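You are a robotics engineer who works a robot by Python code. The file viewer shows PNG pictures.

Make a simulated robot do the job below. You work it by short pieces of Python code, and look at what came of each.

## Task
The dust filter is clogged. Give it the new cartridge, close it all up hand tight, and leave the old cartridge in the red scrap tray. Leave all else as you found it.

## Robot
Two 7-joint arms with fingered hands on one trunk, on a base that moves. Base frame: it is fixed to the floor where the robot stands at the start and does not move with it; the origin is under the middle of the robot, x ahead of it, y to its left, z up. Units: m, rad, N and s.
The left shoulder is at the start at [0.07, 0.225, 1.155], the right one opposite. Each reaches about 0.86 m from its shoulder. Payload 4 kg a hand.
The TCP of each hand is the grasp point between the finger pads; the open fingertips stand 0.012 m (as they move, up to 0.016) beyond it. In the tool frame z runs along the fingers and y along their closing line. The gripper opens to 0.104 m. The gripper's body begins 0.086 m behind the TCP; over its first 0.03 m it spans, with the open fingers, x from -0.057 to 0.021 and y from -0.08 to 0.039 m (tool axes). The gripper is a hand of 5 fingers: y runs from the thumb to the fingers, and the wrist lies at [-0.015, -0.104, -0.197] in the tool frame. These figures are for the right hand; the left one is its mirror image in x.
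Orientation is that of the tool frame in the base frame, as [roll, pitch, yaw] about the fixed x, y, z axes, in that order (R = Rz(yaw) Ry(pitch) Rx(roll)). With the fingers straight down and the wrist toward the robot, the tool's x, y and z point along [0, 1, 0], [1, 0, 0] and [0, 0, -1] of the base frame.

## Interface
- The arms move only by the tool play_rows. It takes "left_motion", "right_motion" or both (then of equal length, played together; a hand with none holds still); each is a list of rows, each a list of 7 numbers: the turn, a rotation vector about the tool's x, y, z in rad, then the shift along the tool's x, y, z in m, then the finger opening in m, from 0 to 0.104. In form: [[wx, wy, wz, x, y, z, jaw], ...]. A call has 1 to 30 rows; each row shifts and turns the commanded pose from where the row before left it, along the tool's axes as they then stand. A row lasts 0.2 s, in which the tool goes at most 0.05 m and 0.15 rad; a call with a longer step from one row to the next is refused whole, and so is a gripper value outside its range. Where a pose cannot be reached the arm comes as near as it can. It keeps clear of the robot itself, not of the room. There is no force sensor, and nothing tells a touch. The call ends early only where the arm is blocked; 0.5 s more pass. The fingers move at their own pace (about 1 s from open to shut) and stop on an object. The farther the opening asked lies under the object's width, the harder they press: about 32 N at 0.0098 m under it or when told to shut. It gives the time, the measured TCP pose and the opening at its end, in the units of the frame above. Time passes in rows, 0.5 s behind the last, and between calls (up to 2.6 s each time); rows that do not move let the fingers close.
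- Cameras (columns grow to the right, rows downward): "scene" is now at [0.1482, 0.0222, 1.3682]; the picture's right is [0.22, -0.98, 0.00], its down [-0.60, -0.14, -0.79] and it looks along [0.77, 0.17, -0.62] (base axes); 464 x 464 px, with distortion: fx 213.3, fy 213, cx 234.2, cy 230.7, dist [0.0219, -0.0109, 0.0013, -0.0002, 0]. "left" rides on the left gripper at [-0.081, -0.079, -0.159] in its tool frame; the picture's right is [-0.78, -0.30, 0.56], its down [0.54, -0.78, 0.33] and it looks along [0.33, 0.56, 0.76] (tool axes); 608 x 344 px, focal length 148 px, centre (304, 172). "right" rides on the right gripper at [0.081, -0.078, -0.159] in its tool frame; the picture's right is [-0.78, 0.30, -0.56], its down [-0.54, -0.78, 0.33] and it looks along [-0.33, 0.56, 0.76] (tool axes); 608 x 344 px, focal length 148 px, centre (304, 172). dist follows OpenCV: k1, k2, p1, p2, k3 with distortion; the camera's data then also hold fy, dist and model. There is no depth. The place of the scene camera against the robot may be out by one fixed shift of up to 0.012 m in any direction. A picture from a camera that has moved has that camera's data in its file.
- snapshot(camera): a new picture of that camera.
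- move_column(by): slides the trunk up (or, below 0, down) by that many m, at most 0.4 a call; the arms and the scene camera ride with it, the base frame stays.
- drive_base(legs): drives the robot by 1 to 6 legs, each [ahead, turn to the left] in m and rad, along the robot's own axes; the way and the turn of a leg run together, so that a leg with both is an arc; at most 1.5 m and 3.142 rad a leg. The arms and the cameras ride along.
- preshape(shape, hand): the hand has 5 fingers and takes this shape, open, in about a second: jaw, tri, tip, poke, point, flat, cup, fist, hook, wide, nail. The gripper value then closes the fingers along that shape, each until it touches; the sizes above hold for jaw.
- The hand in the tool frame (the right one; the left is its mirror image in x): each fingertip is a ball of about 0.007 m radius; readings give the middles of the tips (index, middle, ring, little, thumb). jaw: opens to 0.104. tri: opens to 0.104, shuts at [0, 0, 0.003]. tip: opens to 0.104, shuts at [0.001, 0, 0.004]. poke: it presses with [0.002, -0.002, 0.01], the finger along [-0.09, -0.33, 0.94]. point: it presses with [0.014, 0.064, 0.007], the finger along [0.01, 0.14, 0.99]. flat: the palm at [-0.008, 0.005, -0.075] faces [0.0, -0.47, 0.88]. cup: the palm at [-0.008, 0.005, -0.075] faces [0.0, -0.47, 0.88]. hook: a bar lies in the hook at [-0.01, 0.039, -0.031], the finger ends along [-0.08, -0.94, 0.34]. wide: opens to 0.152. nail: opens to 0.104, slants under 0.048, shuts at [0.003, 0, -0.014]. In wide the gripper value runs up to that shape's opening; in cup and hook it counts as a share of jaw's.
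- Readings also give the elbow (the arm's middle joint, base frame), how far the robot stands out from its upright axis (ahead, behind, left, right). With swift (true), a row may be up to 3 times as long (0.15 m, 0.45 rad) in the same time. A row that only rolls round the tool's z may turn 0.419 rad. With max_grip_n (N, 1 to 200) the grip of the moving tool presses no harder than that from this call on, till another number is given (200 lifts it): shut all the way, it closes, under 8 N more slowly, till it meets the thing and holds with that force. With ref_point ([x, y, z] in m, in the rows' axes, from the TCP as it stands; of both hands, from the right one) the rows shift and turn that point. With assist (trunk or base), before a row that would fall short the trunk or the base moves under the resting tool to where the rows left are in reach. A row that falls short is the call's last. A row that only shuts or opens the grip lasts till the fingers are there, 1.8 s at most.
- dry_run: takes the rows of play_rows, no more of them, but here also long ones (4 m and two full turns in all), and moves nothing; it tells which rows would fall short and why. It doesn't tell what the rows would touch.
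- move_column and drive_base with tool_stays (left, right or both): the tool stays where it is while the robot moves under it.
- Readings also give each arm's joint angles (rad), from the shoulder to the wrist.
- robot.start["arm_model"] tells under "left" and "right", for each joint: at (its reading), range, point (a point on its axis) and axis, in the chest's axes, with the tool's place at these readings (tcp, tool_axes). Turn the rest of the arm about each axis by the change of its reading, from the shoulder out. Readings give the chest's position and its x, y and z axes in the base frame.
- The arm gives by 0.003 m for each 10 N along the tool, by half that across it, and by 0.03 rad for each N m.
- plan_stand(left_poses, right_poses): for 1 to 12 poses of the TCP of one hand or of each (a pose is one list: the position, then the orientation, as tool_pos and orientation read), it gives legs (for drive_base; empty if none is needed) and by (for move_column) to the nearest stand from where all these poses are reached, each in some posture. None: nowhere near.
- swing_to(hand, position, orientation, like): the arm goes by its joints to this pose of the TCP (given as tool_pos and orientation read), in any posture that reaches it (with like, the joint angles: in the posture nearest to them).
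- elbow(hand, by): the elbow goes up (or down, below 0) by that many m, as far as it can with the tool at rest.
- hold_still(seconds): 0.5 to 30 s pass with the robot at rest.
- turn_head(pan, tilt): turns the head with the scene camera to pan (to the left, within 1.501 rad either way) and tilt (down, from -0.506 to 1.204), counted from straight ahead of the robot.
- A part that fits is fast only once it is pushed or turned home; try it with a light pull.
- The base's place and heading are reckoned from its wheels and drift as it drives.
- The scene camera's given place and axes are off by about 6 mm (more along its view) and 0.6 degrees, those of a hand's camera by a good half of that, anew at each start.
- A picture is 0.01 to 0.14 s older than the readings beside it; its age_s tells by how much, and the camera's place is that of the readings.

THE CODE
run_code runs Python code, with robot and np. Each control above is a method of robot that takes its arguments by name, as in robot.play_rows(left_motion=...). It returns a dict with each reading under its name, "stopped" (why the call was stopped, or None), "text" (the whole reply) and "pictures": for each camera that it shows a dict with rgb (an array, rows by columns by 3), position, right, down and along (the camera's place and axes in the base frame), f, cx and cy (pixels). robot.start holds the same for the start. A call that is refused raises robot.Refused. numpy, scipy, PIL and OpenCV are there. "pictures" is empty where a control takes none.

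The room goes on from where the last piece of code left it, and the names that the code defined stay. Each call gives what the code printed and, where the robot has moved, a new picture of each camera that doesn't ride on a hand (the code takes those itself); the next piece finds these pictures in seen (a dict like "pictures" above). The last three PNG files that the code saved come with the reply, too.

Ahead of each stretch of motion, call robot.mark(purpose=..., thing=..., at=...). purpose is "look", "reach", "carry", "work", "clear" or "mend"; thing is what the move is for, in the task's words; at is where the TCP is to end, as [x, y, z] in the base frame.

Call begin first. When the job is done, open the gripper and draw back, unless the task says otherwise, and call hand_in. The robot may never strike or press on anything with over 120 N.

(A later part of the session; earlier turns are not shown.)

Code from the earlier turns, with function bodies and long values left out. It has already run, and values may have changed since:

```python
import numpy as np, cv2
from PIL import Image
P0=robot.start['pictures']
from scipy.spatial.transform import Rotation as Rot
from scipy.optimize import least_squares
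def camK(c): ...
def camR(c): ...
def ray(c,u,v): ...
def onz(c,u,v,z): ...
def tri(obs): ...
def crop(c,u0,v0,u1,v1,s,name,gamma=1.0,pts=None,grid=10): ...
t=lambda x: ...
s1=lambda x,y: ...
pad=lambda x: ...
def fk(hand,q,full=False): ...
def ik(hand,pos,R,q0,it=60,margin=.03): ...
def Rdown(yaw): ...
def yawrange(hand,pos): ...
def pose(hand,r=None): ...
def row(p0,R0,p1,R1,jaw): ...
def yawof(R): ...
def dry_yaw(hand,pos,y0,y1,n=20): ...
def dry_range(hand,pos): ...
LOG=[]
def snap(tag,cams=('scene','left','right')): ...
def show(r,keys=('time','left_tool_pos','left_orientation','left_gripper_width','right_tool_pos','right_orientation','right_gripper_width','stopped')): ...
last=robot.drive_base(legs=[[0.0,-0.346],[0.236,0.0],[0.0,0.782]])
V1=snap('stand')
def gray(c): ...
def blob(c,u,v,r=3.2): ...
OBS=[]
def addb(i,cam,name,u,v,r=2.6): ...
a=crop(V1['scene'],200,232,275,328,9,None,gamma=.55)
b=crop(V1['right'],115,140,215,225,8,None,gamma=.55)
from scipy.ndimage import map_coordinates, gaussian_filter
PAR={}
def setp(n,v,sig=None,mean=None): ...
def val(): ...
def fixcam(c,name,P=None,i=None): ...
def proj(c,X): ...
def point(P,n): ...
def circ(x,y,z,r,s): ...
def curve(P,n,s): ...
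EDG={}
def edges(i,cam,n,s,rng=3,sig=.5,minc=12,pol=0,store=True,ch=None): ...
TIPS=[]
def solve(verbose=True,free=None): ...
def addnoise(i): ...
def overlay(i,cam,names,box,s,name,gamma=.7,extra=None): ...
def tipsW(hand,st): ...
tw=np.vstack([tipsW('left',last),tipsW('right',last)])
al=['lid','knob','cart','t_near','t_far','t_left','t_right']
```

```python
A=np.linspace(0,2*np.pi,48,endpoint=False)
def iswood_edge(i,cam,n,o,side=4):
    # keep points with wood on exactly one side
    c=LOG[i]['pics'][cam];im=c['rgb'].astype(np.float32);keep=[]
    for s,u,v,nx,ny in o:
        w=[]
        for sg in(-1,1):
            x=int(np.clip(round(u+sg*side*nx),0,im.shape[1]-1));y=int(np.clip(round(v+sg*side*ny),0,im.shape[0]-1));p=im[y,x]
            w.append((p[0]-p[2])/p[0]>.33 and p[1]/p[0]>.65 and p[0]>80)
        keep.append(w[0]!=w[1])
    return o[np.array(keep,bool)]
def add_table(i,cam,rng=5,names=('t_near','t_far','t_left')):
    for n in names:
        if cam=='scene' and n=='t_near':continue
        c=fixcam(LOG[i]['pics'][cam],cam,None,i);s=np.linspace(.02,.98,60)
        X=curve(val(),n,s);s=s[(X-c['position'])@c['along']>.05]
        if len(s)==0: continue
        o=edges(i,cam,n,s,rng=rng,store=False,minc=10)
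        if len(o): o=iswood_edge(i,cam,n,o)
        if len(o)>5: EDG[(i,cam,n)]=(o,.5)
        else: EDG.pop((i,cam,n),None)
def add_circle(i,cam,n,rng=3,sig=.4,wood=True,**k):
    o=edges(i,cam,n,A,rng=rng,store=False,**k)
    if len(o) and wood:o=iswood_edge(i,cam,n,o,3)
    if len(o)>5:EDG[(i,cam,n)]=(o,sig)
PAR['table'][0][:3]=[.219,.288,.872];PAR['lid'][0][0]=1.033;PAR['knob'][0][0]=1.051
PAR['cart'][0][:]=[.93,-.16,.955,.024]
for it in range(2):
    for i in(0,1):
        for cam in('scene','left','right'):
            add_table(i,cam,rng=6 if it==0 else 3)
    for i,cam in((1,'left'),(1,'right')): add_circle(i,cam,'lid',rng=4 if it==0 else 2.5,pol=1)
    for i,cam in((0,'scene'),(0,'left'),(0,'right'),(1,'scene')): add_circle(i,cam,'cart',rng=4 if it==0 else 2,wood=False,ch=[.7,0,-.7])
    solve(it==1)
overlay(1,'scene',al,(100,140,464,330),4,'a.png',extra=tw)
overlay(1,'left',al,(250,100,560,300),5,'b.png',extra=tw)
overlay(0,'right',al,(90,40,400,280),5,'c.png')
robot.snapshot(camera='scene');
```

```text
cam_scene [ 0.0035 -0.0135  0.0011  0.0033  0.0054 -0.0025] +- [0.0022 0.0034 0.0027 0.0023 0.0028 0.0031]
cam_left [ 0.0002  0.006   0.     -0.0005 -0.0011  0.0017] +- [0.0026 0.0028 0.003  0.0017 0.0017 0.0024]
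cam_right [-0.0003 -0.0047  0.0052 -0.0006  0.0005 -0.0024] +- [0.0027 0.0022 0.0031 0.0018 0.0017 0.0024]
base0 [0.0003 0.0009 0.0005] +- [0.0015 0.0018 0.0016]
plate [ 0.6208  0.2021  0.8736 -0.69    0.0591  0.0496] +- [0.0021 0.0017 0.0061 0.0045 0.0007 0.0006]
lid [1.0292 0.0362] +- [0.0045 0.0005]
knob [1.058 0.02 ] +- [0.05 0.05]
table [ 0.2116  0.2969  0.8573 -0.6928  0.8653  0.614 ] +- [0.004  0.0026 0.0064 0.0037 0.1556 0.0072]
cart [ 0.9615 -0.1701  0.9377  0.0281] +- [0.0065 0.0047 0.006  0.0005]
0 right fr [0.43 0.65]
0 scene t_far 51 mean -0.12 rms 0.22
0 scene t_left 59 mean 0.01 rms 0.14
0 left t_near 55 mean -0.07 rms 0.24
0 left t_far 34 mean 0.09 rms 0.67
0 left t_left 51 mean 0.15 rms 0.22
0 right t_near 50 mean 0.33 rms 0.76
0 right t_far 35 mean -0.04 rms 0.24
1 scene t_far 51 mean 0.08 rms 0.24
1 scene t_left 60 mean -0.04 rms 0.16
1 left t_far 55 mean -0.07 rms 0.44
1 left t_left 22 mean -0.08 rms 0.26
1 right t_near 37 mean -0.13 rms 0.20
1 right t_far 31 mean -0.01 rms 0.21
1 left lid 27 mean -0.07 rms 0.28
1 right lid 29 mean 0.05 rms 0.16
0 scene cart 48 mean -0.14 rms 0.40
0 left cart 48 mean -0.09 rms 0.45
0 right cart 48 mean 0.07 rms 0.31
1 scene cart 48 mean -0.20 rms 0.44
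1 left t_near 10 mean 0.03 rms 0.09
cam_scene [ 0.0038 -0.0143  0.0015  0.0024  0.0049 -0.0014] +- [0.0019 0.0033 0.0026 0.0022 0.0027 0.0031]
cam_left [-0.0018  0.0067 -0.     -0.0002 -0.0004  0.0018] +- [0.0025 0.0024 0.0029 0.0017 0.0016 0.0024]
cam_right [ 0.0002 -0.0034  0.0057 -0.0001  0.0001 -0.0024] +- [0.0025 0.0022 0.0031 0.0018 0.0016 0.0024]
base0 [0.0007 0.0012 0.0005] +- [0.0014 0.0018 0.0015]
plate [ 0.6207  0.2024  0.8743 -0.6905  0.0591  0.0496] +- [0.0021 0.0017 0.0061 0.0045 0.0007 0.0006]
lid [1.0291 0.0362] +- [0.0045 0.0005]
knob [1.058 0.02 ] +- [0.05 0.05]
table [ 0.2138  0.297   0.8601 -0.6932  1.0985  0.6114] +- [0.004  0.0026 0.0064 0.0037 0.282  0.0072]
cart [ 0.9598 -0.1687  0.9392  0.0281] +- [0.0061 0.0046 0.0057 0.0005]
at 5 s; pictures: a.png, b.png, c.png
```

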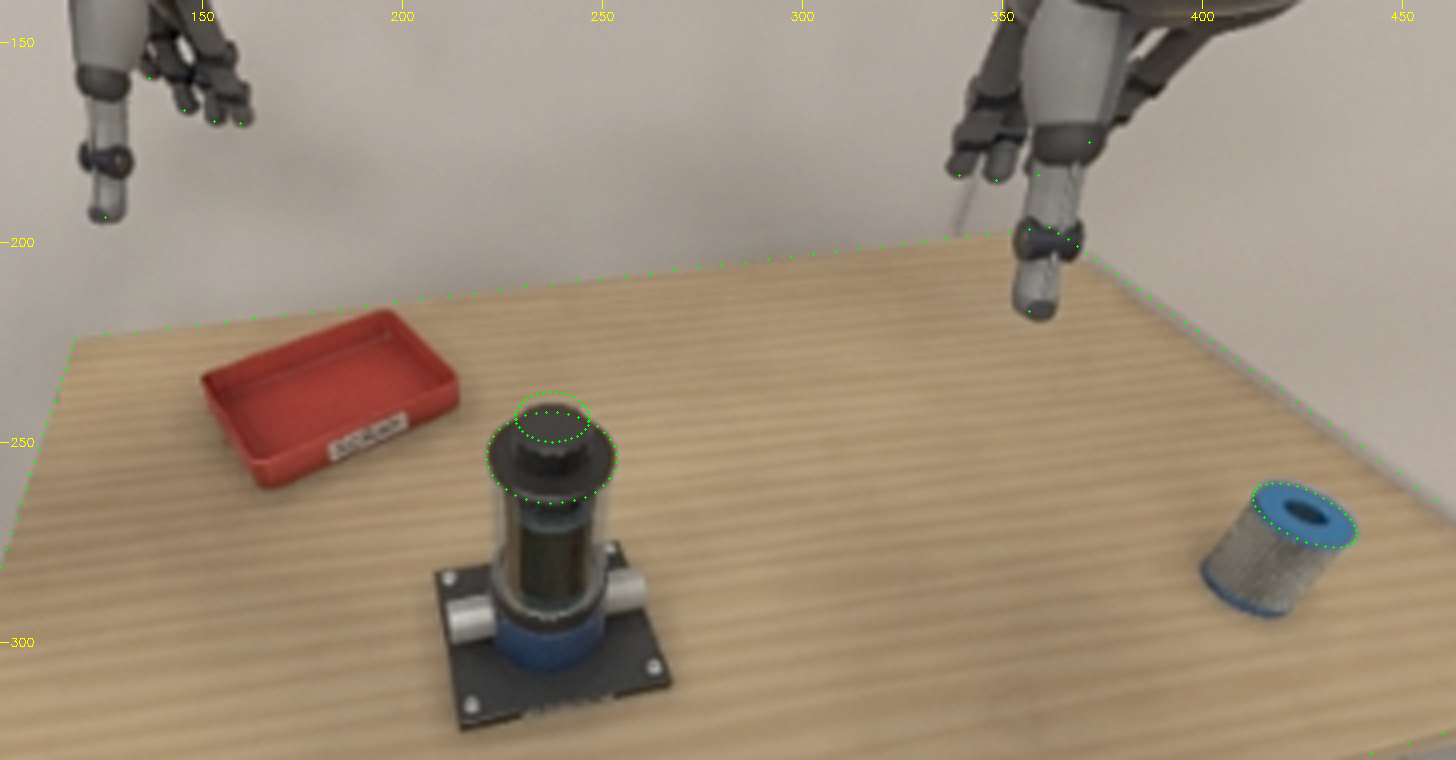

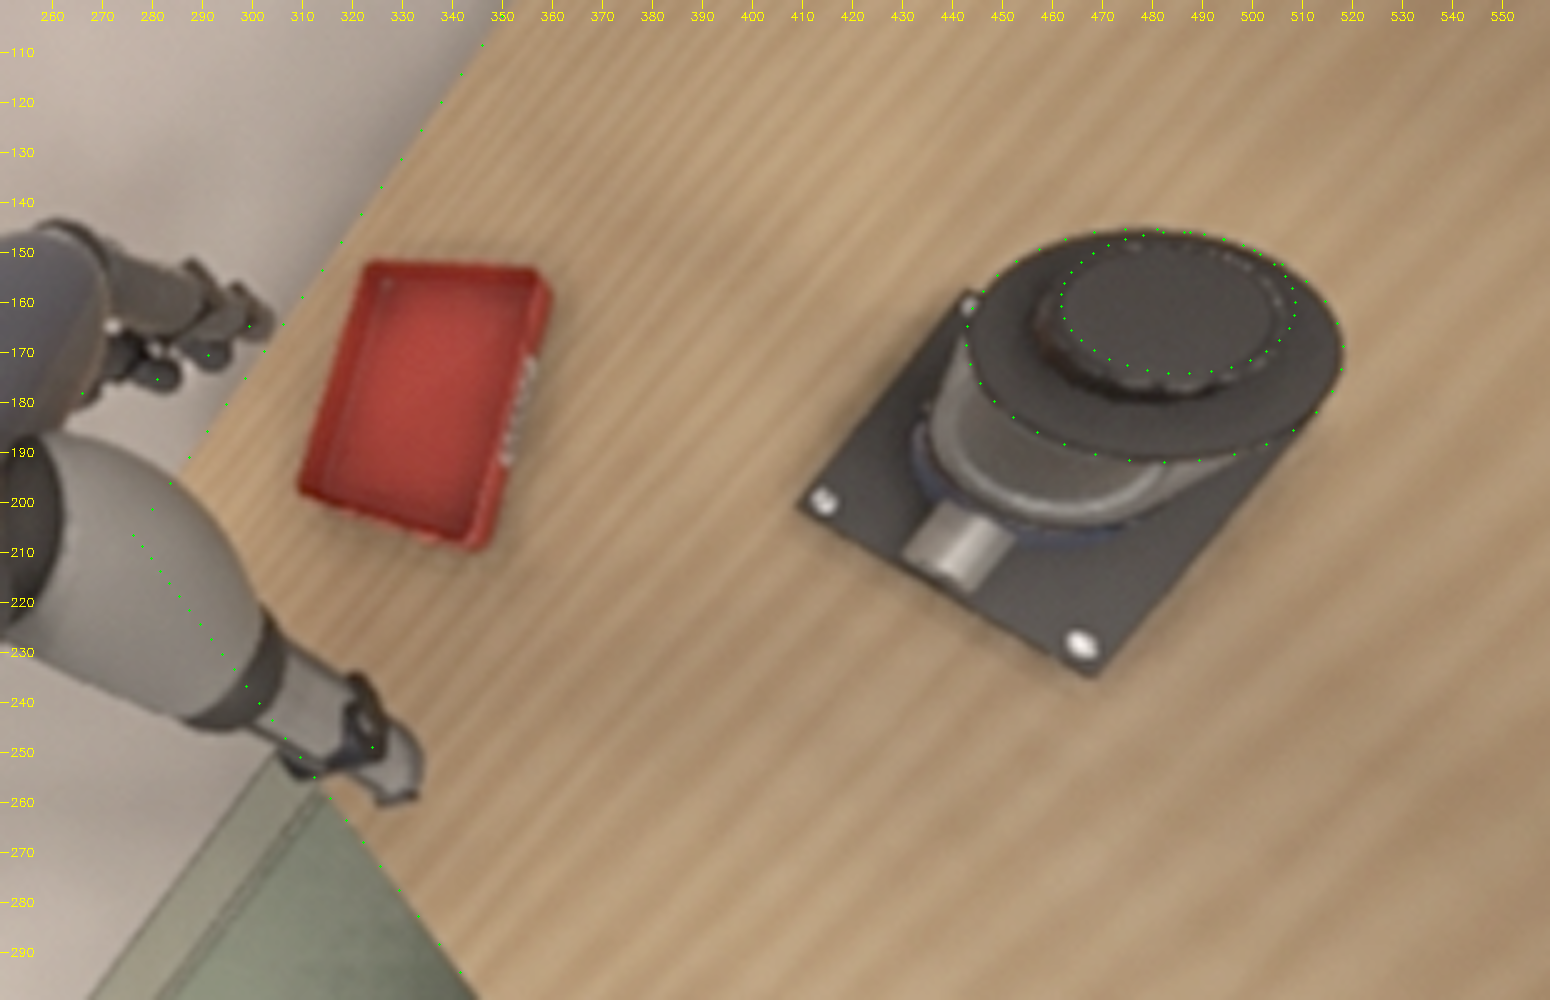

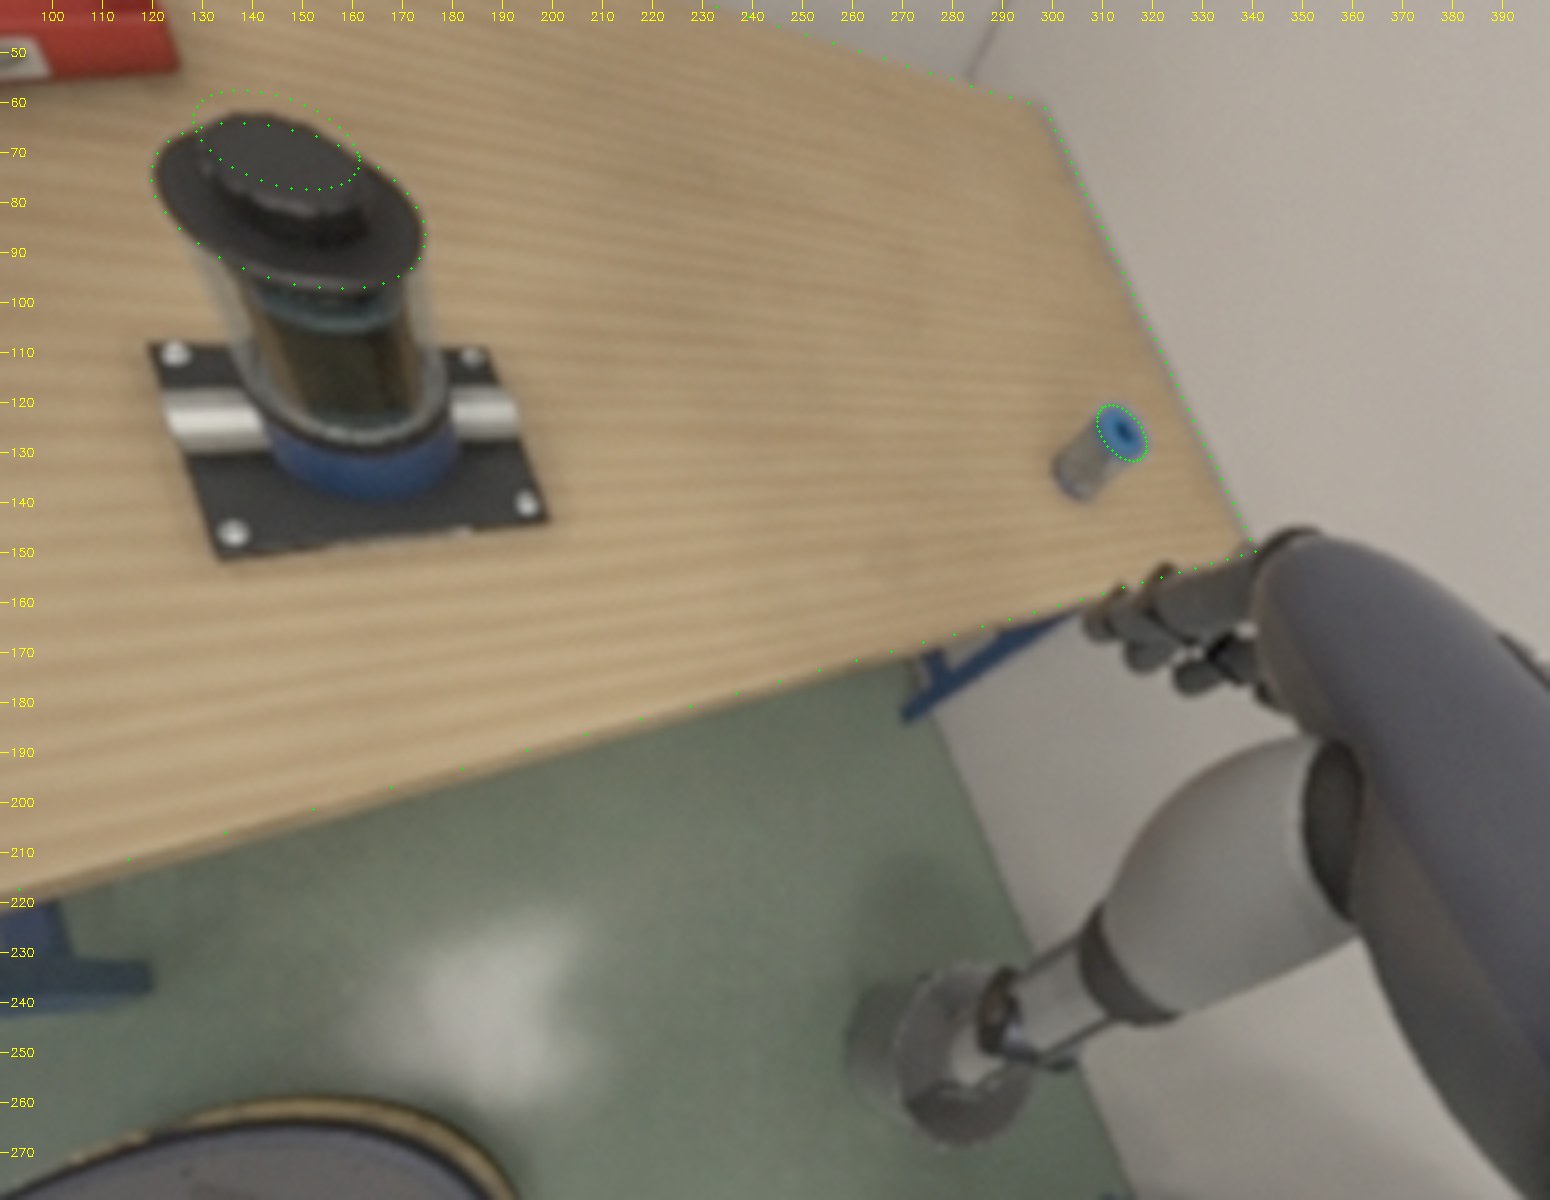

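```python
EDG.pop((0,'right','t_near'),None)
HEAD=0.4418
def Rrel(deg): return Rdown(HEAD+np.radians(deg))
CMD={h:pose(h) for h in('left','right')}
YAW={h:np.degrees(yawof(CMD[h][1])-HEAD) for h in CMD}
JAW={'left':.104,'right':.104}
def ease(n,k=.25):
    # trapezoid speed profile, n steps -> cumulative 0..1
    x=(np.arange(n)+.5)/n;v=np.minimum(1,np.minimum(x,1-x)/k+.15);return np.cumsum(v)/v.sum()
def spline(ways,n,k=.25,w=.3):
    # ways: rows [x,y,z,yaw_deg,jaw]; shape-preserving smooth path
    from scipy.interpolate import PchipInterpolator
    W=np.array(ways,float);d=np.maximum(np.linalg.norm(np.diff(W[:,:3],axis=0),axis=1),np.abs(np.radians(np.diff(W[:,3])))*w)+1e-6
    s=np.r_[0,np.cumsum(d)]/d.sum();return PchipInterpolator(s,W)(ease(n,k) if k else np.arange(1,n+1)/n)
def here(h): return [*CMD[h][0],YAW[h],JAW[h]]
def torows(h,path):
    p0,R0=CMD[h];rows=[]
    for x,y,z,yw,j in path:
        p1=np.array([x,y,z]);R1=Rrel(yw);r=row(p0,R0,p1,R1,float(np.clip(j,0,.104)))
        rows.append([0.0 if abs(v)<1e-9 else float(v) for v in r]);p0,R0=p1,R1
    return rows
def autopath(h,ways,vmax=.04,wmax=.145,n=None,k=.25):
    W=[here(h)]+[list(w) for w in ways]
    for m in ([n] if n else range(2,120)):
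        P=spline(W,m,k);D=np.diff(np.vstack([W[0],P]),axis=0)
        if n or (np.linalg.norm(D[:,:3],axis=1).max()<=vmax and np.abs(np.radians(D[:,3])).max()<=wmax): return P
def play(left=None,right=None,dry=False,**kw):
    global last
    paths={h:np.array(p,float) for h,p in(('left',left),('right',right)) if p is not None}
    n=max(len(p) for p in paths.values())
    paths={h:np.vstack([p]+[p[-1:]]*(n-len(p))) for h,p in paths.items()}
    if dry:
        st=int(np.ceil(n/30));idx=sorted(set(list(range(st-1,n,st))+[n-1]))
        r=robot.dry_run(**{h+'_motion':torows(h,p[idx]) for h,p in paths.items()});print('dry',n,r['text'][:400]);return r
    for a in range(0,n,30):
        r=robot.play_rows(**{h+'_motion':torows(h,p[a:a+30]) for h,p in paths.items()},**kw);last=r
        for h,p in paths.items():
            e=p[a:a+30][-1];CMD[h]=(e[:3].copy(),Rrel(e[3]));YAW[h]=e[3];JAW[h]=e[4]
        for h in paths: rep(h)
        if r['stopped']: print('STOPPED',r['stopped']);print(r['text']);break
    return r
def rep(h):
    p,R=pose(h);e=Rot.from_matrix(R@CMD[h][1].T).as_rotvec()
    print(f"t={last['time']} {h} pos",p,'yaw %.1f'%YAW[h],'err mm',np.round((p-CMD[h][0])*1e3,1),'rot mrad',np.round(e*1e3,0),'w',last[h+'_gripper_width'],'elbow',last[h+'_elbow'])
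print(YAW)
for cam,(u,v) in (('scene',(68,453)),): print('drum foot',onz(fixcam(V1[cam],cam),u,v,0))
FX,FY=PAR['plate'][0][:2]
pl=autopath('left',[[FX-.01,FY+.03,1.13,-140,.075],[FX,FY,1.09,-190,.07]])
pr=autopath('right',[[.96,-.169,1.05,0,.09]],n=20)
play(pl,pr,dry=True)
play(np.vstack([pl[::3],[[FX,FY,1.05,y,.07] for y in range(-190,111,20)]]),np.vstack([pr[::3]]),dry=True)
play(np.vstack([pl[::3],[[FX,FY,1.0,y,.07] for y in range(-190,111,20)]]),np.vstack([pr[::3]]),dry=True);
```

```text
{'left': np.float64(0.13772032998111), 'right': np.float64(0.13762907759024748)}
drum foot [0.0143 0.6568 0.    ]
dry 28 every row is in reach
left fingertips at the last pose, as now bent (base frame): [[0.564, 0.192, 1.087], [0.567, 0.176, 1.086], [0.571, 0.159, 1.09], [0.577, 0.145, 1.109], [0.678, 0.217, 1.088]]
right fingertips at the last pose, as now bent (base frame): [[1.009, -0.14, 1.046], [1.017, -0.155, 1.045], [1.025, -0.171, 1.049], [1.029, -0.185, 1.068], [0.906, -0.196, 1.047]]
dry 26 every row is in reach
left fingertips at the last pose, as now bent (base frame): [[0.584, 0.247, 1.047], [0.572, 0.235, 1.046], [0.559, 0.224, 1.05], [0.551, 0.211, 1.069], [0.663, 0.16, 1.048]]
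right fingertips at the last pose, as now bent (base frame): [[1.006, -0.137, 1.049], [1.014, -0.152, 1.048], [1.021, -0.167, 1.052], [1.026, -0.182, 1.071], [0.902, -0.192, 1.05]]
dry 26 every row is in reach
left fingertips at the last pose, as now bent (base frame): [[0.584, 0.247, 0.997], [0.572, 0.235, 0.996], [0.559, 0.224, 1.0], [0.551, 0.211, 1.019], [0.663, 0.16, 0.998]]
right fingertips at the last pose, as now bent (base frame): [[1.006, -0.137, 1.049], [1.014, -0.152, 1.048], [1.021, -0.167, 1.052], [1.026, -0.182, 1.071], [0.902, -0.192, 1.05]]
at 5 s; pictures: scene
```

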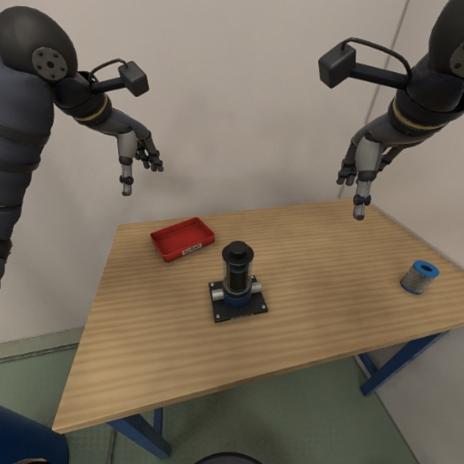

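```python
robot.mark(purpose='reach',thing='filter bowl knob',at=[float(FX),float(FY),1.05])
last=robot.preshape(shape='tri',hand='left');print(last['left_fingertips'],last['left_gripper_width']);rep('left')
pl=autopath('left',[[FX-.012,FY+.04,1.135,-110,.08],[FX,FY,1.085,-190,.066]])
k=int(np.argmin(np.abs(pl[:,3]+100)))+1
pr=autopath('right',[[.955,-.167,1.04,0,.09]],n=k)
play(pl[:k],pr)
V2=snap('mid')
play(pl[k:])
V3=snap('hover')
print(last['text'])
Image.fromarray(V2['left']['rgb']).resize((1216,688),Image.LANCZOS).save('a.png')
Image.fromarray(V3['left']['rgb']).resize((1216,688),Image.LANCZOS).save('b.png')
Image.fromarray(V3['right']['rgb']).resize((1216,688),Image.LANCZOS).save('c.png')
```

```text
[[-0.0086, 0.0579, 0.0024], [0.0087, 0.0583, 0.0041], [0.0253, -0.0065, -0.0535], [0.0365, -0.0096, -0.056], [0.0006, -0.0586, 0.0026]] 0.1024
t=6.1 left pos [0.5555 0.3996 1.1729] yaw 0.1 err mm [ 0.3 -0.5  0.1] rot mrad [0. 0. 0.] w 0.1024 elbow [0.2863, 0.4687, 1.1327]
t=9.8 left pos [0.6074 0.2474 1.1386] yaw -103.2 err mm [ 0.3 -0.3  0.6] rot mrad [ 0. -3. -0.] w 0.0818 elbow [0.3672, 0.4295, 1.145]
t=9.8 right pos [ 0.9544 -0.1685  1.0396] yaw 0.0 err mm [-0.6 -1.5 -0.4] rot mrad [ 2. -1.  0.] w 0.0902 elbow [0.6537, -0.4351, 1.1542]
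t=12.7 left pos [0.6203 0.2004 1.0853] yaw -190.0 err mm [-0.4 -2.   0.3] rot mrad [-3. -0.  1.] w 0.0672 elbow [0.4362, 0.3309, 1.285]
time: 12.7
left_tool_pos: [0.6203, 0.2004, 1.0853]
left_orientation: [3.141, -0.003, -1.303]
left_gripper_width: 0.0672
left_shape: tri
left_fingertips: [[-0.0093, 0.0414, 0.004], [0.009, 0.0412, 0.0038], [0.0252, -0.0073, -0.0562], [0.0367, -0.0086, -0.0612], [0.0007, -0.0412, 0.0029]]
left_joint angles: [1.976, 0.215, -1.88, 1.166, 2.47, -2.014, -2.339]
left_elbow: [0.4362, 0.3309, 1.285]
right_tool_pos: [0.9543, -0.1687, 1.0397]
right_orientation: [3.14, -0.001, 2.013]
right_gripper_width: 0.0902
right_shape: jaw
right_fingertips: [[0.0054, 0.0529, 0.0043], [-0.0108, 0.0523, 0.0037], [-0.0267, 0.0527, 0.0001], [-0.0428, 0.053, -0.0175], [-0.0002, -0.0534, 0.0025]]
right_joint angles: [1.506, 1.093, -1.246, 1.503, -1.869, 1.239, -2.735]
right_elbow: [0.6512, -0.4368, 1.1562]
left joints allow a turn about the tool's z of: [0.524, -2.443]
trunk travel left (down, up): [-0.656, 0.284]
robot x, y, heading: [0.2233, -0.0796, 0.435]
stands out: [0.702, 0.27, 0.354, 0.578]
chest position: [0.2177, -0.0783, 1.1612]
chest axes: [[0.9041, 0.4274, 0.0], [-0.4274, 0.9041, 0.0002], [0.0001, -0.0002, 1.0]]
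head pan, tilt: [0.222, 0.663]
at 13 s; pictures: scene, a.png, b.png, c.png
```

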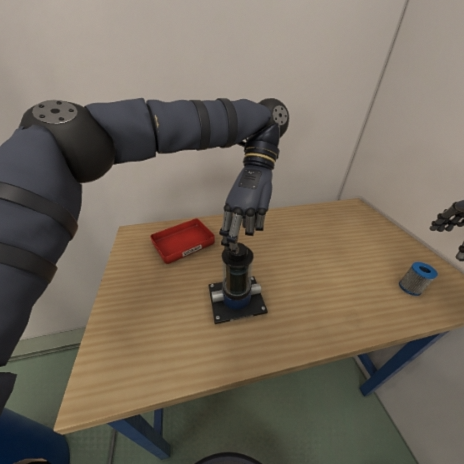

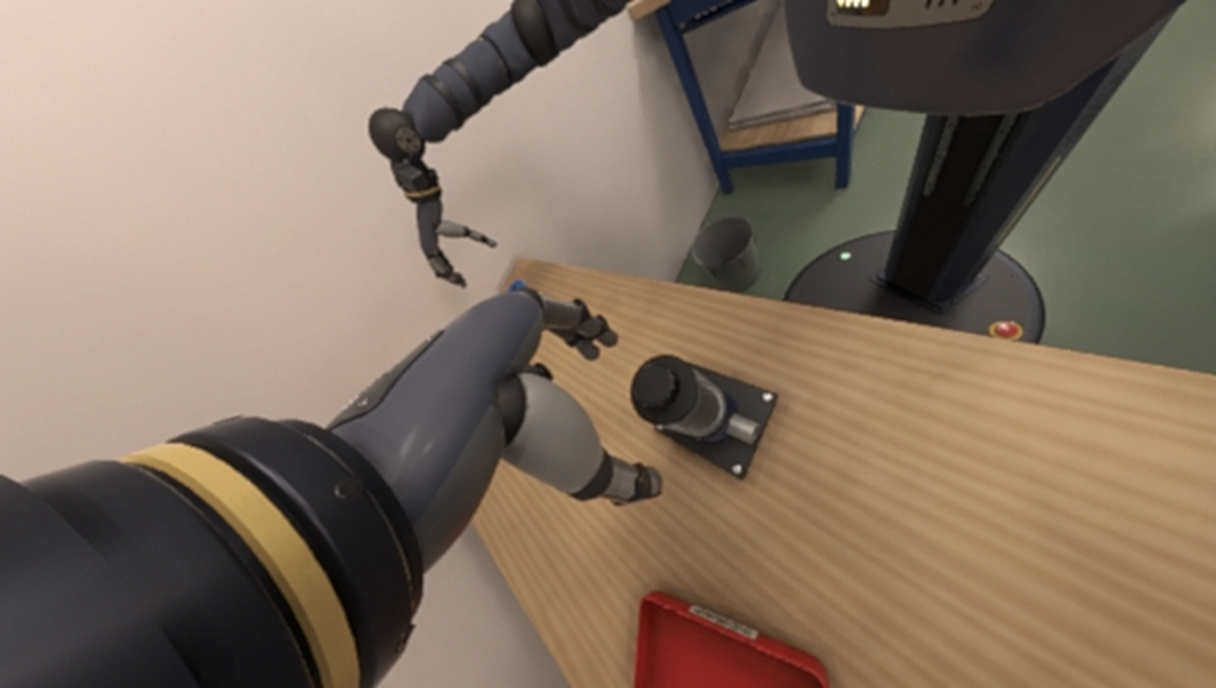

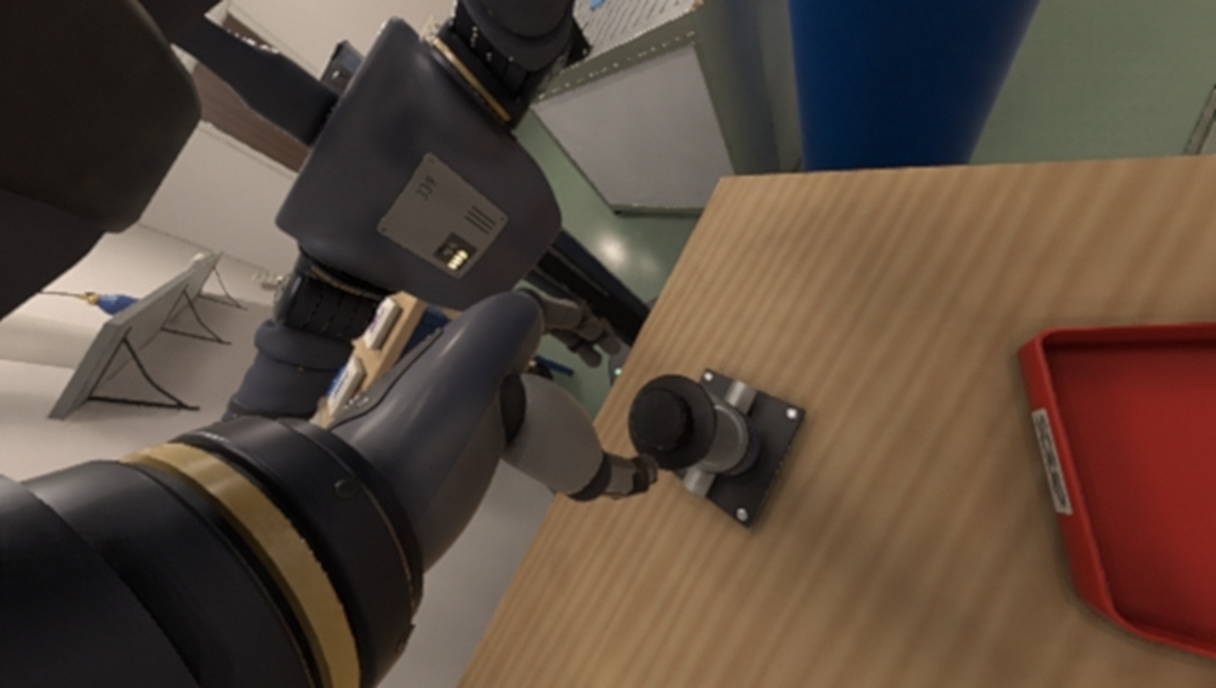

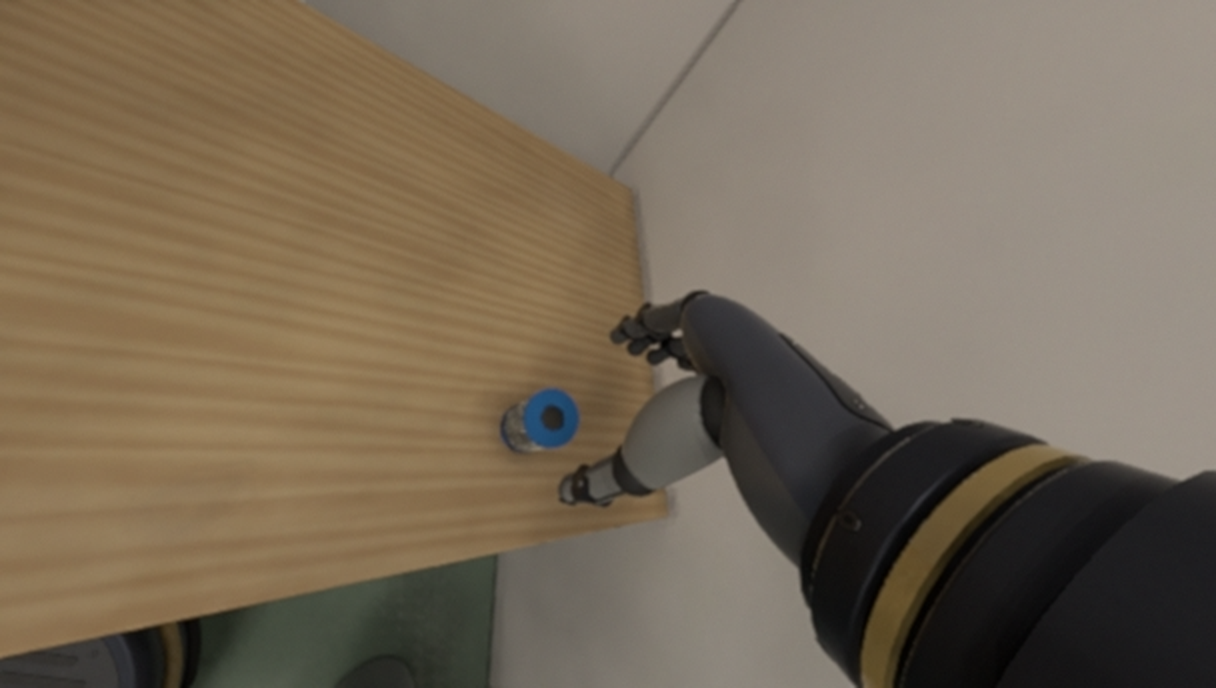

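```python
def auto_bolts(i,cam,names):
    c=fixcam(LOG[i]['pics'][cam],cam,None,i)
    for n in names:
        X=point(val(),n);u,v=proj(c,X)[0];d=(X-c['position'])@c['along'];r=max(1.8,.0065*c['f']/d)
        uu,vv=blob(c,u,v,r+1);uu,vv=blob(c,uu,vv,r)
        OBS.append((i,cam,n,uu,vv,.3));print(i,cam,n,np.round([uu-u,vv-v],1))
for i in(2,3): addnoise(i);print(LOG[i]['state']['chest position'],LOG[i]['state']['robot x, y, heading'],LOG[i]['pics']['scene']['position'])
print(LOG[1]['pics']['scene']['position'])
auto_bolts(2,'left',['nl','fl']);auto_bolts(3,'left',['nl','fl','fr'])
for i in(2,3):
    auto_bolts(i,'scene',['nl','nr','fl'])
    for cam in('left','right','scene'): add_table(i,cam,rng=4)
    add_circle(i,'left','lid',pol=1)
    add_circle(i,'right','cart',rng=5,wood=False,ch=[.7,0,-.7])
solve()
overlay(2,'left',['lid','knob'],(280,150,400,250),8,'a.png',gamma=.5,extra=tipsW('left',LOG[2]['state']))
overlay(3,'left',['lid','knob'],(280,160,410,275),8,'b.png',gamma=.5,extra=tipsW('left',LOG[3]['state']))
overlay(3,'right',['cart'],(235,160,330,260),8,'c.png',gamma=.7,extra=tipsW('right',LOG[3]['state']))
robot.snapshot(camera='scene');
```

```text
[0.2192, -0.0777, 1.1596] [0.2233, -0.0796, 0.435] [0.3429 0.0058 1.3739]
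[0.2177, -0.0783, 1.1612] [0.2233, -0.0796, 0.435] [0.343  0.0053 1.3746]
[0.3428 0.0062 1.3682]
2 left nl [2.7 2.3]
2 left fl [2.8 2.4]
3 left nl [3.7 0.7]
3 left fl [4.3 0.9]
3 left fr [3.8 0.6]
2 scene nl [-0.4 -0.4]
2 scene nr [ 0.1 -0.3]
2 scene fl [-0.3 -0.7]
3 scene nl [-0.3 -0.3]
3 scene nr [-0.1 -0.4]
3 scene fl [-1.  -2.4]
0 right fr [0.46 0.66]
3 left fr [0.13 0.71]
3 scene fl [0.79 2.08]
0 scene t_far 51 mean -0.18 rms 0.26
0 scene t_left 59 mean 0.04 rms 0.14
0 left t_near 55 mean 0.01 rms 0.21
0 left t_far 34 mean 0.01 rms 0.65
0 left t_left 51 mean 0.09 rms 0.19
0 right t_far 35 mean 0.05 rms 0.20
1 scene t_far 51 mean 0.03 rms 0.26
1 scene t_left 60 mean -0.03 rms 0.17
1 left t_far 55 mean -0.04 rms 0.47
1 left t_left 22 mean -0.13 rms 0.26
1 right t_near 37 mean -0.00 rms 0.17
1 right t_far 31 mean -0.04 rms 0.20
1 left lid 27 mean -0.26 rms 0.45
1 right lid 29 mean -0.10 rms 0.21
0 scene cart 48 mean -0.23 rms 0.41
0 left cart 48 mean -0.20 rms 0.45
0 right cart 48 mean -0.02 rms 0.30
1 scene cart 48 mean -0.34 rms 0.49
1 left t_near 10 mean 0.01 rms 0.14
2 left t_near 56 mean -0.01 rms 0.23
2 left t_far 19 mean -0.02 rms 0.25
2 right t_near 25 mean -0.04 rms 0.41
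2 right t_far 23 mean -0.00 rms 0.33
2 scene t_far 53 mean 0.15 rms 0.76
2 scene t_left 59 mean -0.01 rms 0.16
2 left lid 20 mean 0.24 rms 0.54
2 right cart 48 mean 0.09 rms 0.21
3 left t_near 44 mean 0.02 rms 0.40
3 left t_left 40 mean -0.02 rms 0.24
3 right t_near 25 mean -0.02 rms 0.40
3 right t_far 22 mean 0.01 rms 0.30
3 scene t_far 43 mean 0.14 rms 0.48
3 scene t_left 60 mean 0.03 rms 0.18
3 left lid 10 mean 0.26 rms 0.34
3 right cart 48 mean 0.11 rms 0.25
cam_scene [ 0.0032 -0.0134  0.0006  0.0024  0.0085 -0.004 ] +- [0.0016 0.0021 0.0017 0.0014 0.002  0.0018]
cam_left [ 0.0003  0.0088 -0.0014 -0.0021 -0.0011  0.0039] +- [0.0015 0.0015 0.0018 0.0012 0.0008 0.0016]
cam_right [ 0.0006 -0.0039  0.0044 -0.0003  0.0001 -0.0009] +- [0.0017 0.0015 0.0019 0.0013 0.0012 0.0017]
base0 [-0.0009 -0.0023  0.0006] +- [0.0012 0.0007 0.001 ]
plate [ 0.6223  0.2048  0.865  -0.6927  0.0602  0.0504] +- [0.0005 0.0005 0.0026 0.003  0.0003 0.0003]
lid [1.0243 0.0361] +- [0.0024 0.0002]
knob [1.058 0.02 ] +- [0.05 0.05]
table [ 0.208   0.3015  0.8504 -0.6932  0.9257  0.6217] +- [0.0016 0.001  0.0028 0.002  0.1937 0.0026]
cart [ 0.967  -0.1734  0.93    0.0281] +- [0.0014 0.0014 0.0024 0.0002]
at 13 s; pictures: a.png, b.png, c.png
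```

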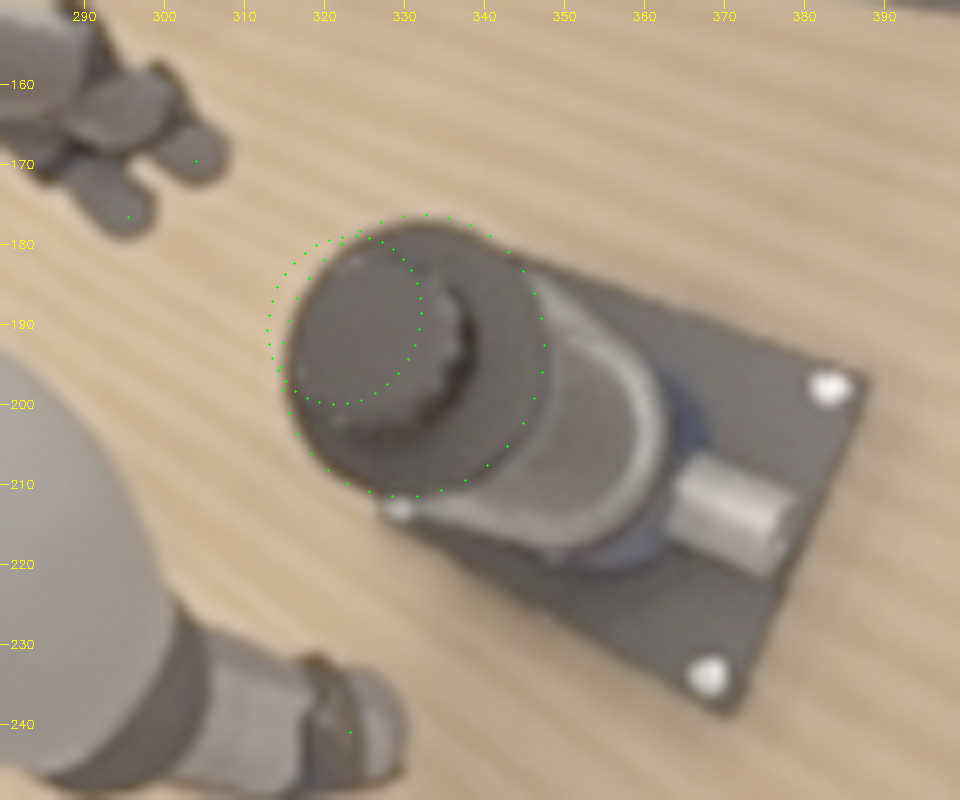

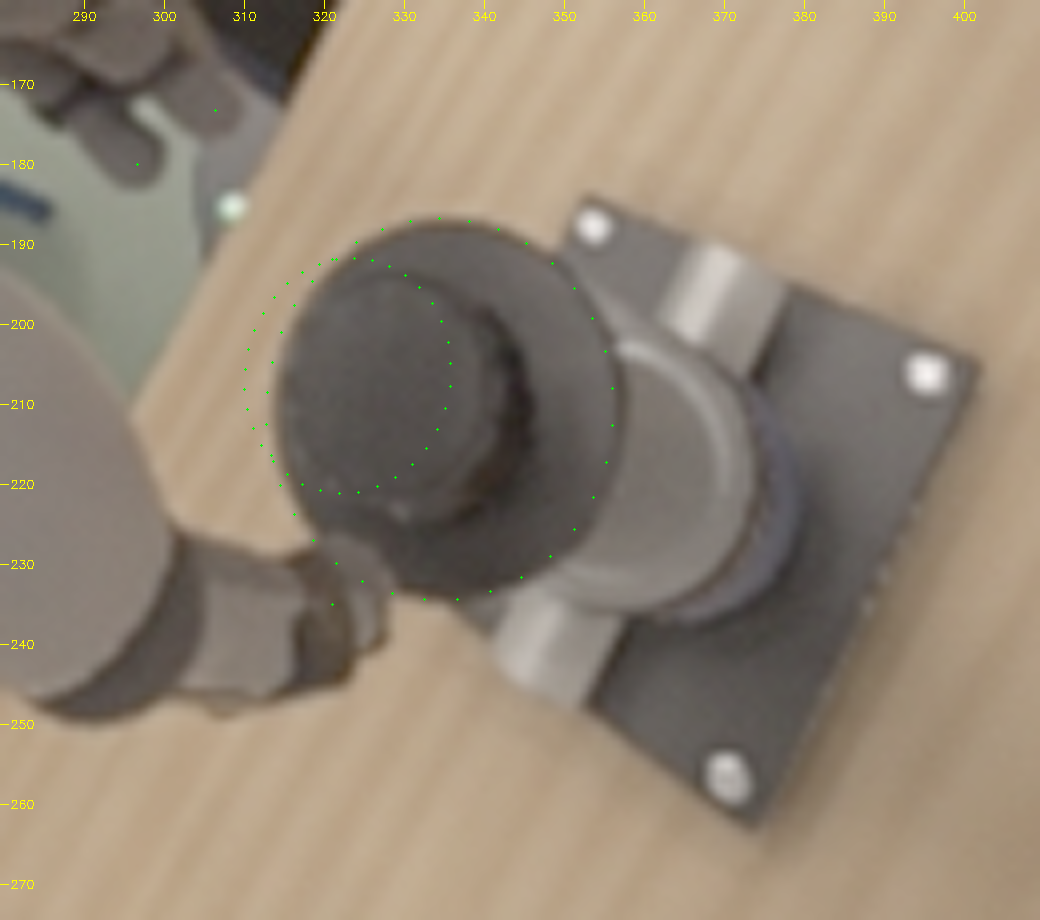

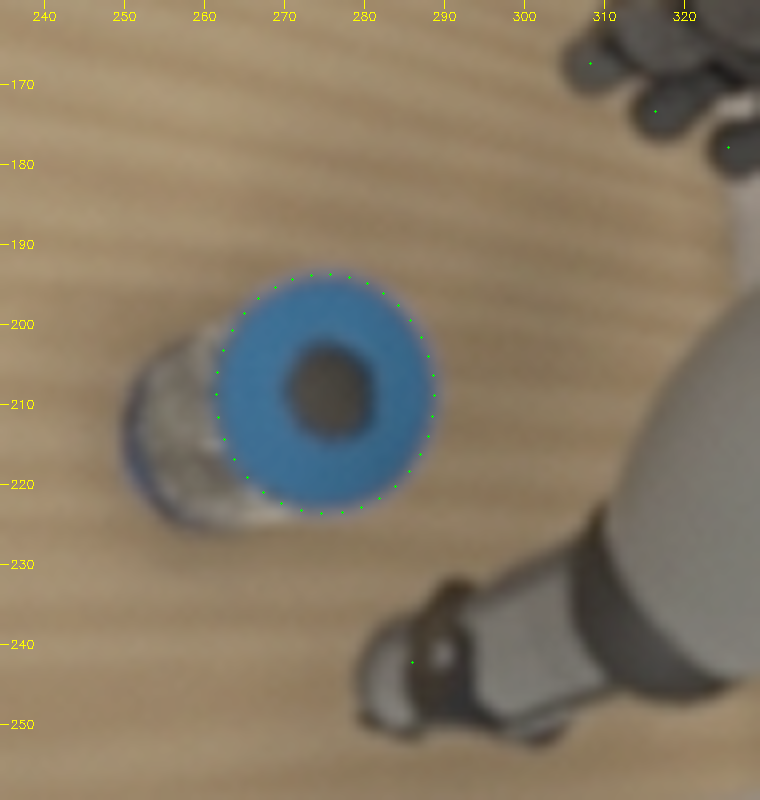

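```python
OBS[:]=[o for o in OBS if o[:3]!=(3,'scene','fl')]
PAR['lid'][0][0]=1.022;PAR['knob'][0][:]=[1.040,.0205]
for it in range(2):
    for i,cam in((1,'left'),(1,'right'),(2,'left'),(3,'left')):
        o=edges(i,cam,'lid',A,rng=2,pol=1,store=False,minc=5); 
        EDG[(i,cam,'lid')]=(o,.4)
    for i,cam in((0,'left'),(0,'right'),(0,'scene'),(1,'scene')):
        add_circle(i,cam,'lid',rng=1.5,pol=1,sig=.6)
    solve(False)
PAR['knob'][0][:]=[1.040,.0205]
ims=[overlay(3,'left',['lid','knob'],(305,180,365,240),11,None,gamma=.5),overlay(1,'scene',['lid','knob'],(216,232,260,276),15,None,gamma=.5)]
ims2=[overlay(0,'right',['lid','knob'],(117,50,177,110),11,None,gamma=.5),overlay(2,'left',['lid','knob'],(310,172,354,216),15,None,gamma=.5)]
Image.fromarray(np.vstack([np.hstack(ims),np.hstack(ims2)])).save('a.png')
robot.snapshot(camera='scene');
```

```text
cam_scene [ 0.0033 -0.0138  0.0008  0.0018  0.0085 -0.0037] +- [0.0016 0.002  0.0017 0.0013 0.002  0.0018]
cam_left [ 0.0001  0.0075 -0.0012 -0.0027 -0.0008  0.0043] +- [0.0015 0.0014 0.0018 0.0012 0.0008 0.0017]
cam_right [ 0.0007 -0.004   0.0046 -0.0003 -0.0001 -0.0008] +- [0.0017 0.0015 0.0019 0.0014 0.0011 0.0017]
base0 [-0.0007 -0.0024  0.0006] +- [0.0012 0.0007 0.001 ]
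plate [ 0.6224  0.2051  0.8643 -0.6921  0.0602  0.0503] +- [0.0005 0.0005 0.0027 0.003  0.0003 0.0003]
lid [1.0217 0.0368] +- [0.0023 0.0002]
knob [1.058 0.02 ] +- [0.05 0.05]
table [ 0.208   0.3017  0.8503 -0.6932  0.9584  0.6214] +- [0.0015 0.001  0.0028 0.002  0.1929 0.0026]
cart [ 0.9672 -0.1733  0.9298  0.0281] +- [0.0014 0.0014 0.0025 0.0002]
cam_scene [ 0.0032 -0.0138  0.0008  0.0017  0.0085 -0.0037] +- [0.0016 0.002  0.0017 0.0013 0.002  0.0018]
cam_left [ 0.0001  0.0073 -0.0012 -0.0028 -0.0008  0.0043] +- [0.0015 0.0014 0.0018 0.0012 0.0008 0.0017]
cam_right [ 0.0007 -0.004   0.0047 -0.0004 -0.0001 -0.0008] +- [0.0017 0.0015 0.0019 0.0014 0.0011 0.0017]
base0 [-0.0007 -0.0024  0.0006] +- [0.0012 0.0007 0.001 ]
plate [ 0.6224  0.2051  0.8643 -0.692   0.0602  0.0503] +- [0.0005 0.0005 0.0027 0.003  0.0003 0.0003]
lid [1.0217 0.0368] +- [0.0023 0.0002]
knob [1.058 0.02 ] +- [0.05 0.05]
table [ 0.2079  0.3017  0.8503 -0.6931  0.9508  0.6214] +- [0.0015 0.001  0.0028 0.002  0.1926 0.0026]
cart [ 0.9672 -0.1732  0.9298  0.0281] +- [0.0014 0.0014 0.0025 0.0002]
at 13 s; pictures: a.png
```

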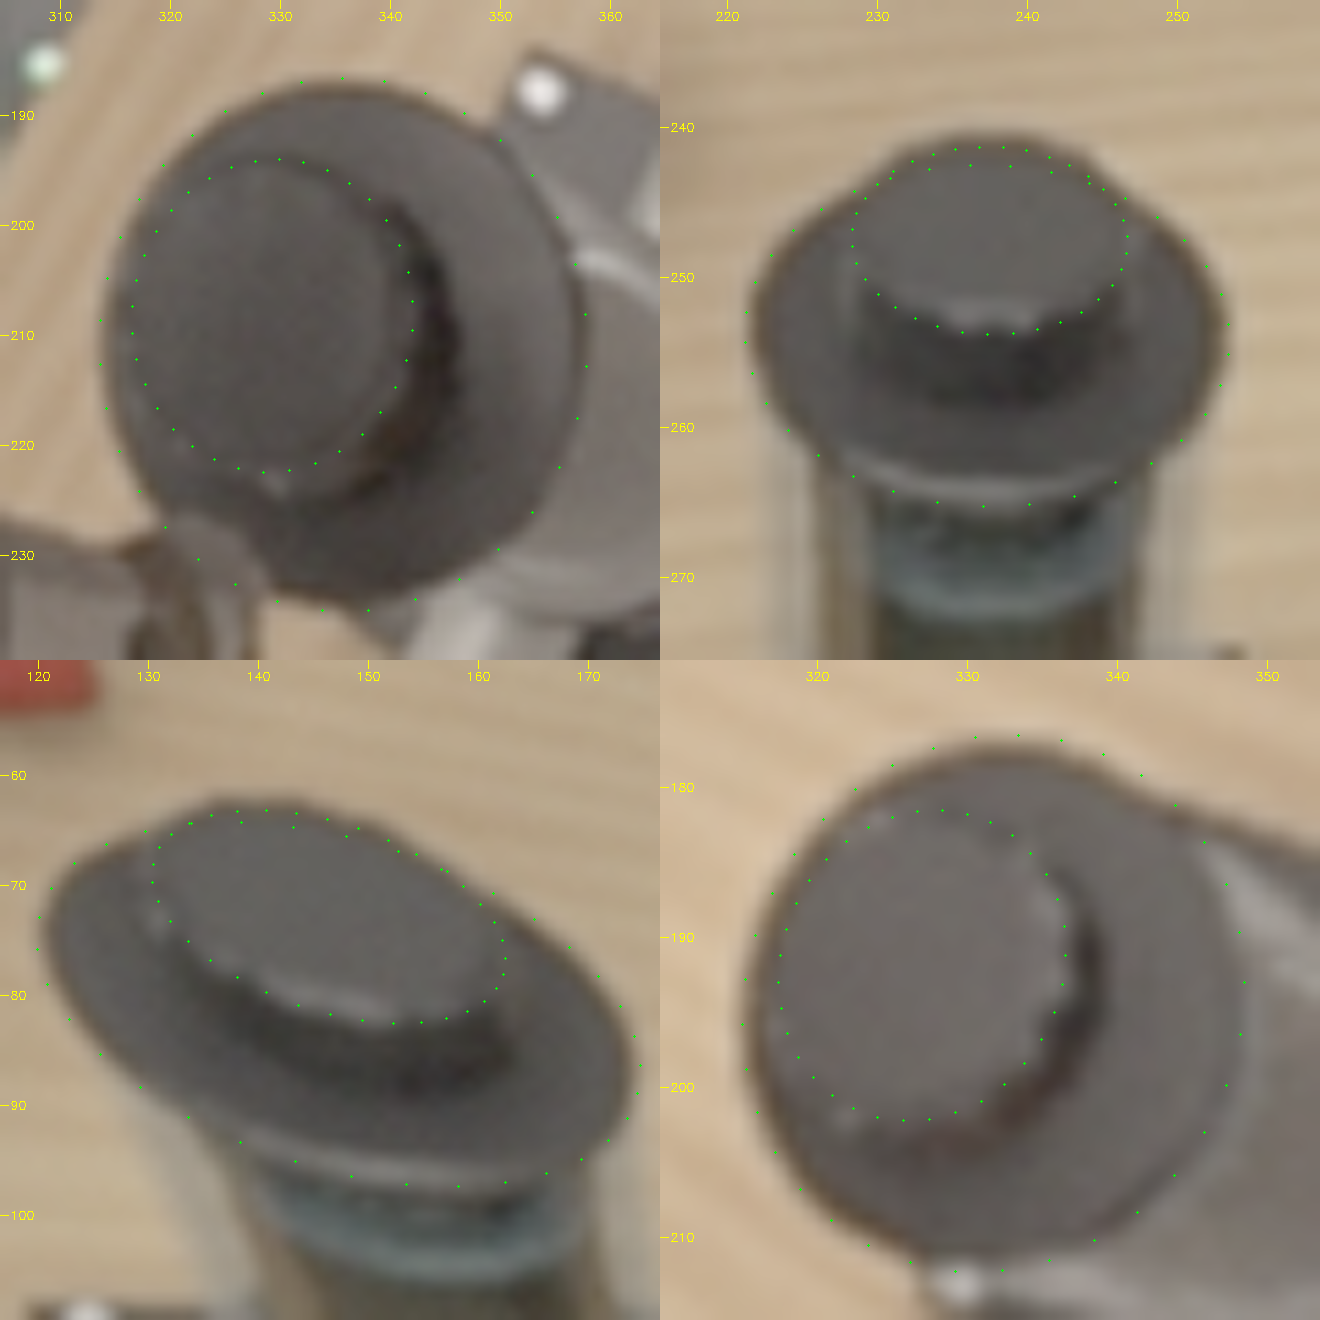

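```python
CT={}
def camtool(verbose=False):
    for h in('left','right'):
        ts=[];rs=[]
        for lg in LOG:
            if h not in lg['pics']:continue
            p,R=pose(h,lg['state']);c=lg['pics'][h]
            ts.append(camR(c)@(p-c['position']));rs.append(camR(c)@R)
        ts=np.array(ts);Rm=Rot.from_matrix(rs).mean().as_matrix()
        CT[h]=(ts.mean(0),Rm)
        if verbose:print(h,'cam in tool',-Rm.T@ts.mean(0),'scatter',ts.std(0),'\n',Rm)
camtool(True)
def fine(h,c=None):
    c=c or robot.snapshot(camera=h)['pictures'][h];t_,Rm=CT[h];Rc=camR(c)
    return np.array(c['position'])+Rc.T@t_,Rot.from_matrix(Rc.T@Rm).as_matrix()
for lg in LOG:
    for h in('left','right'):
        p,R=fine(h,lg['pics'][h]);print(lg['tag'],h,p,pose(h,lg['state'])[0],R[:,2],round(np.degrees(yawof(R)-HEAD),2))
print(CMD['left'][0],CMD['right'][0])
```

```text
left cam in tool [-0.0812 -0.0787 -0.1591] scatter [0.0003 0.0011 0.001 ] 
 [[-0.7764 -0.2962  0.5563]
 [ 0.5349 -0.7764  0.3331]
 [ 0.3333  0.5562  0.7613]]
right cam in tool [ 0.0814 -0.0776 -0.1595] scatter [0.0007 0.0002 0.0006] 
 [[-0.7753  0.2974 -0.5572]
 [-0.5353 -0.7777  0.3296]
 [-0.3353  0.5538  0.7621]]
start left [0.508  0.2875 1.1728] [0.5096 0.2868 1.1727] [-0.0001 -0.0007 -1.    ] -25.18
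start right [ 0.4968 -0.1051  1.1886] [ 0.4972 -0.1049  1.1878] [ 0.0015  0.0011 -1.    ] -25.26
stand left [0.555  0.3994 1.1739] [0.5552 0.4001 1.1728] [-0.0013 -0.0007 -1.    ] 0.03
stand right [0.7133 0.0396 1.1892] [0.713  0.0402 1.1886] [ 0.001   0.0008 -1.    ] 0.1
mid left [0.6073 0.2472 1.1377] [0.6074 0.2474 1.1386] [ 0.0013  0.0024 -1.    ] -103.25
mid right [ 0.9544 -0.168   1.0389] [ 0.9544 -0.1685  1.0396] [-0.0001  0.0014 -1.    ] 0.03
hover left [0.6185 0.1999 1.085 ] [0.6203 0.2004 1.0853] [ 0.0009 -0.0059 -1.    ] -189.9
hover right [ 0.9543 -0.1681  1.0389] [ 0.9543 -0.1687  1.0397] [ 0.0002  0.0015 -1.    ] 0.02
[0.6207 0.2024 1.085 ] [ 0.955 -0.167  1.04 ]
at 13 s; pictures: none, as the robot has not moved
```

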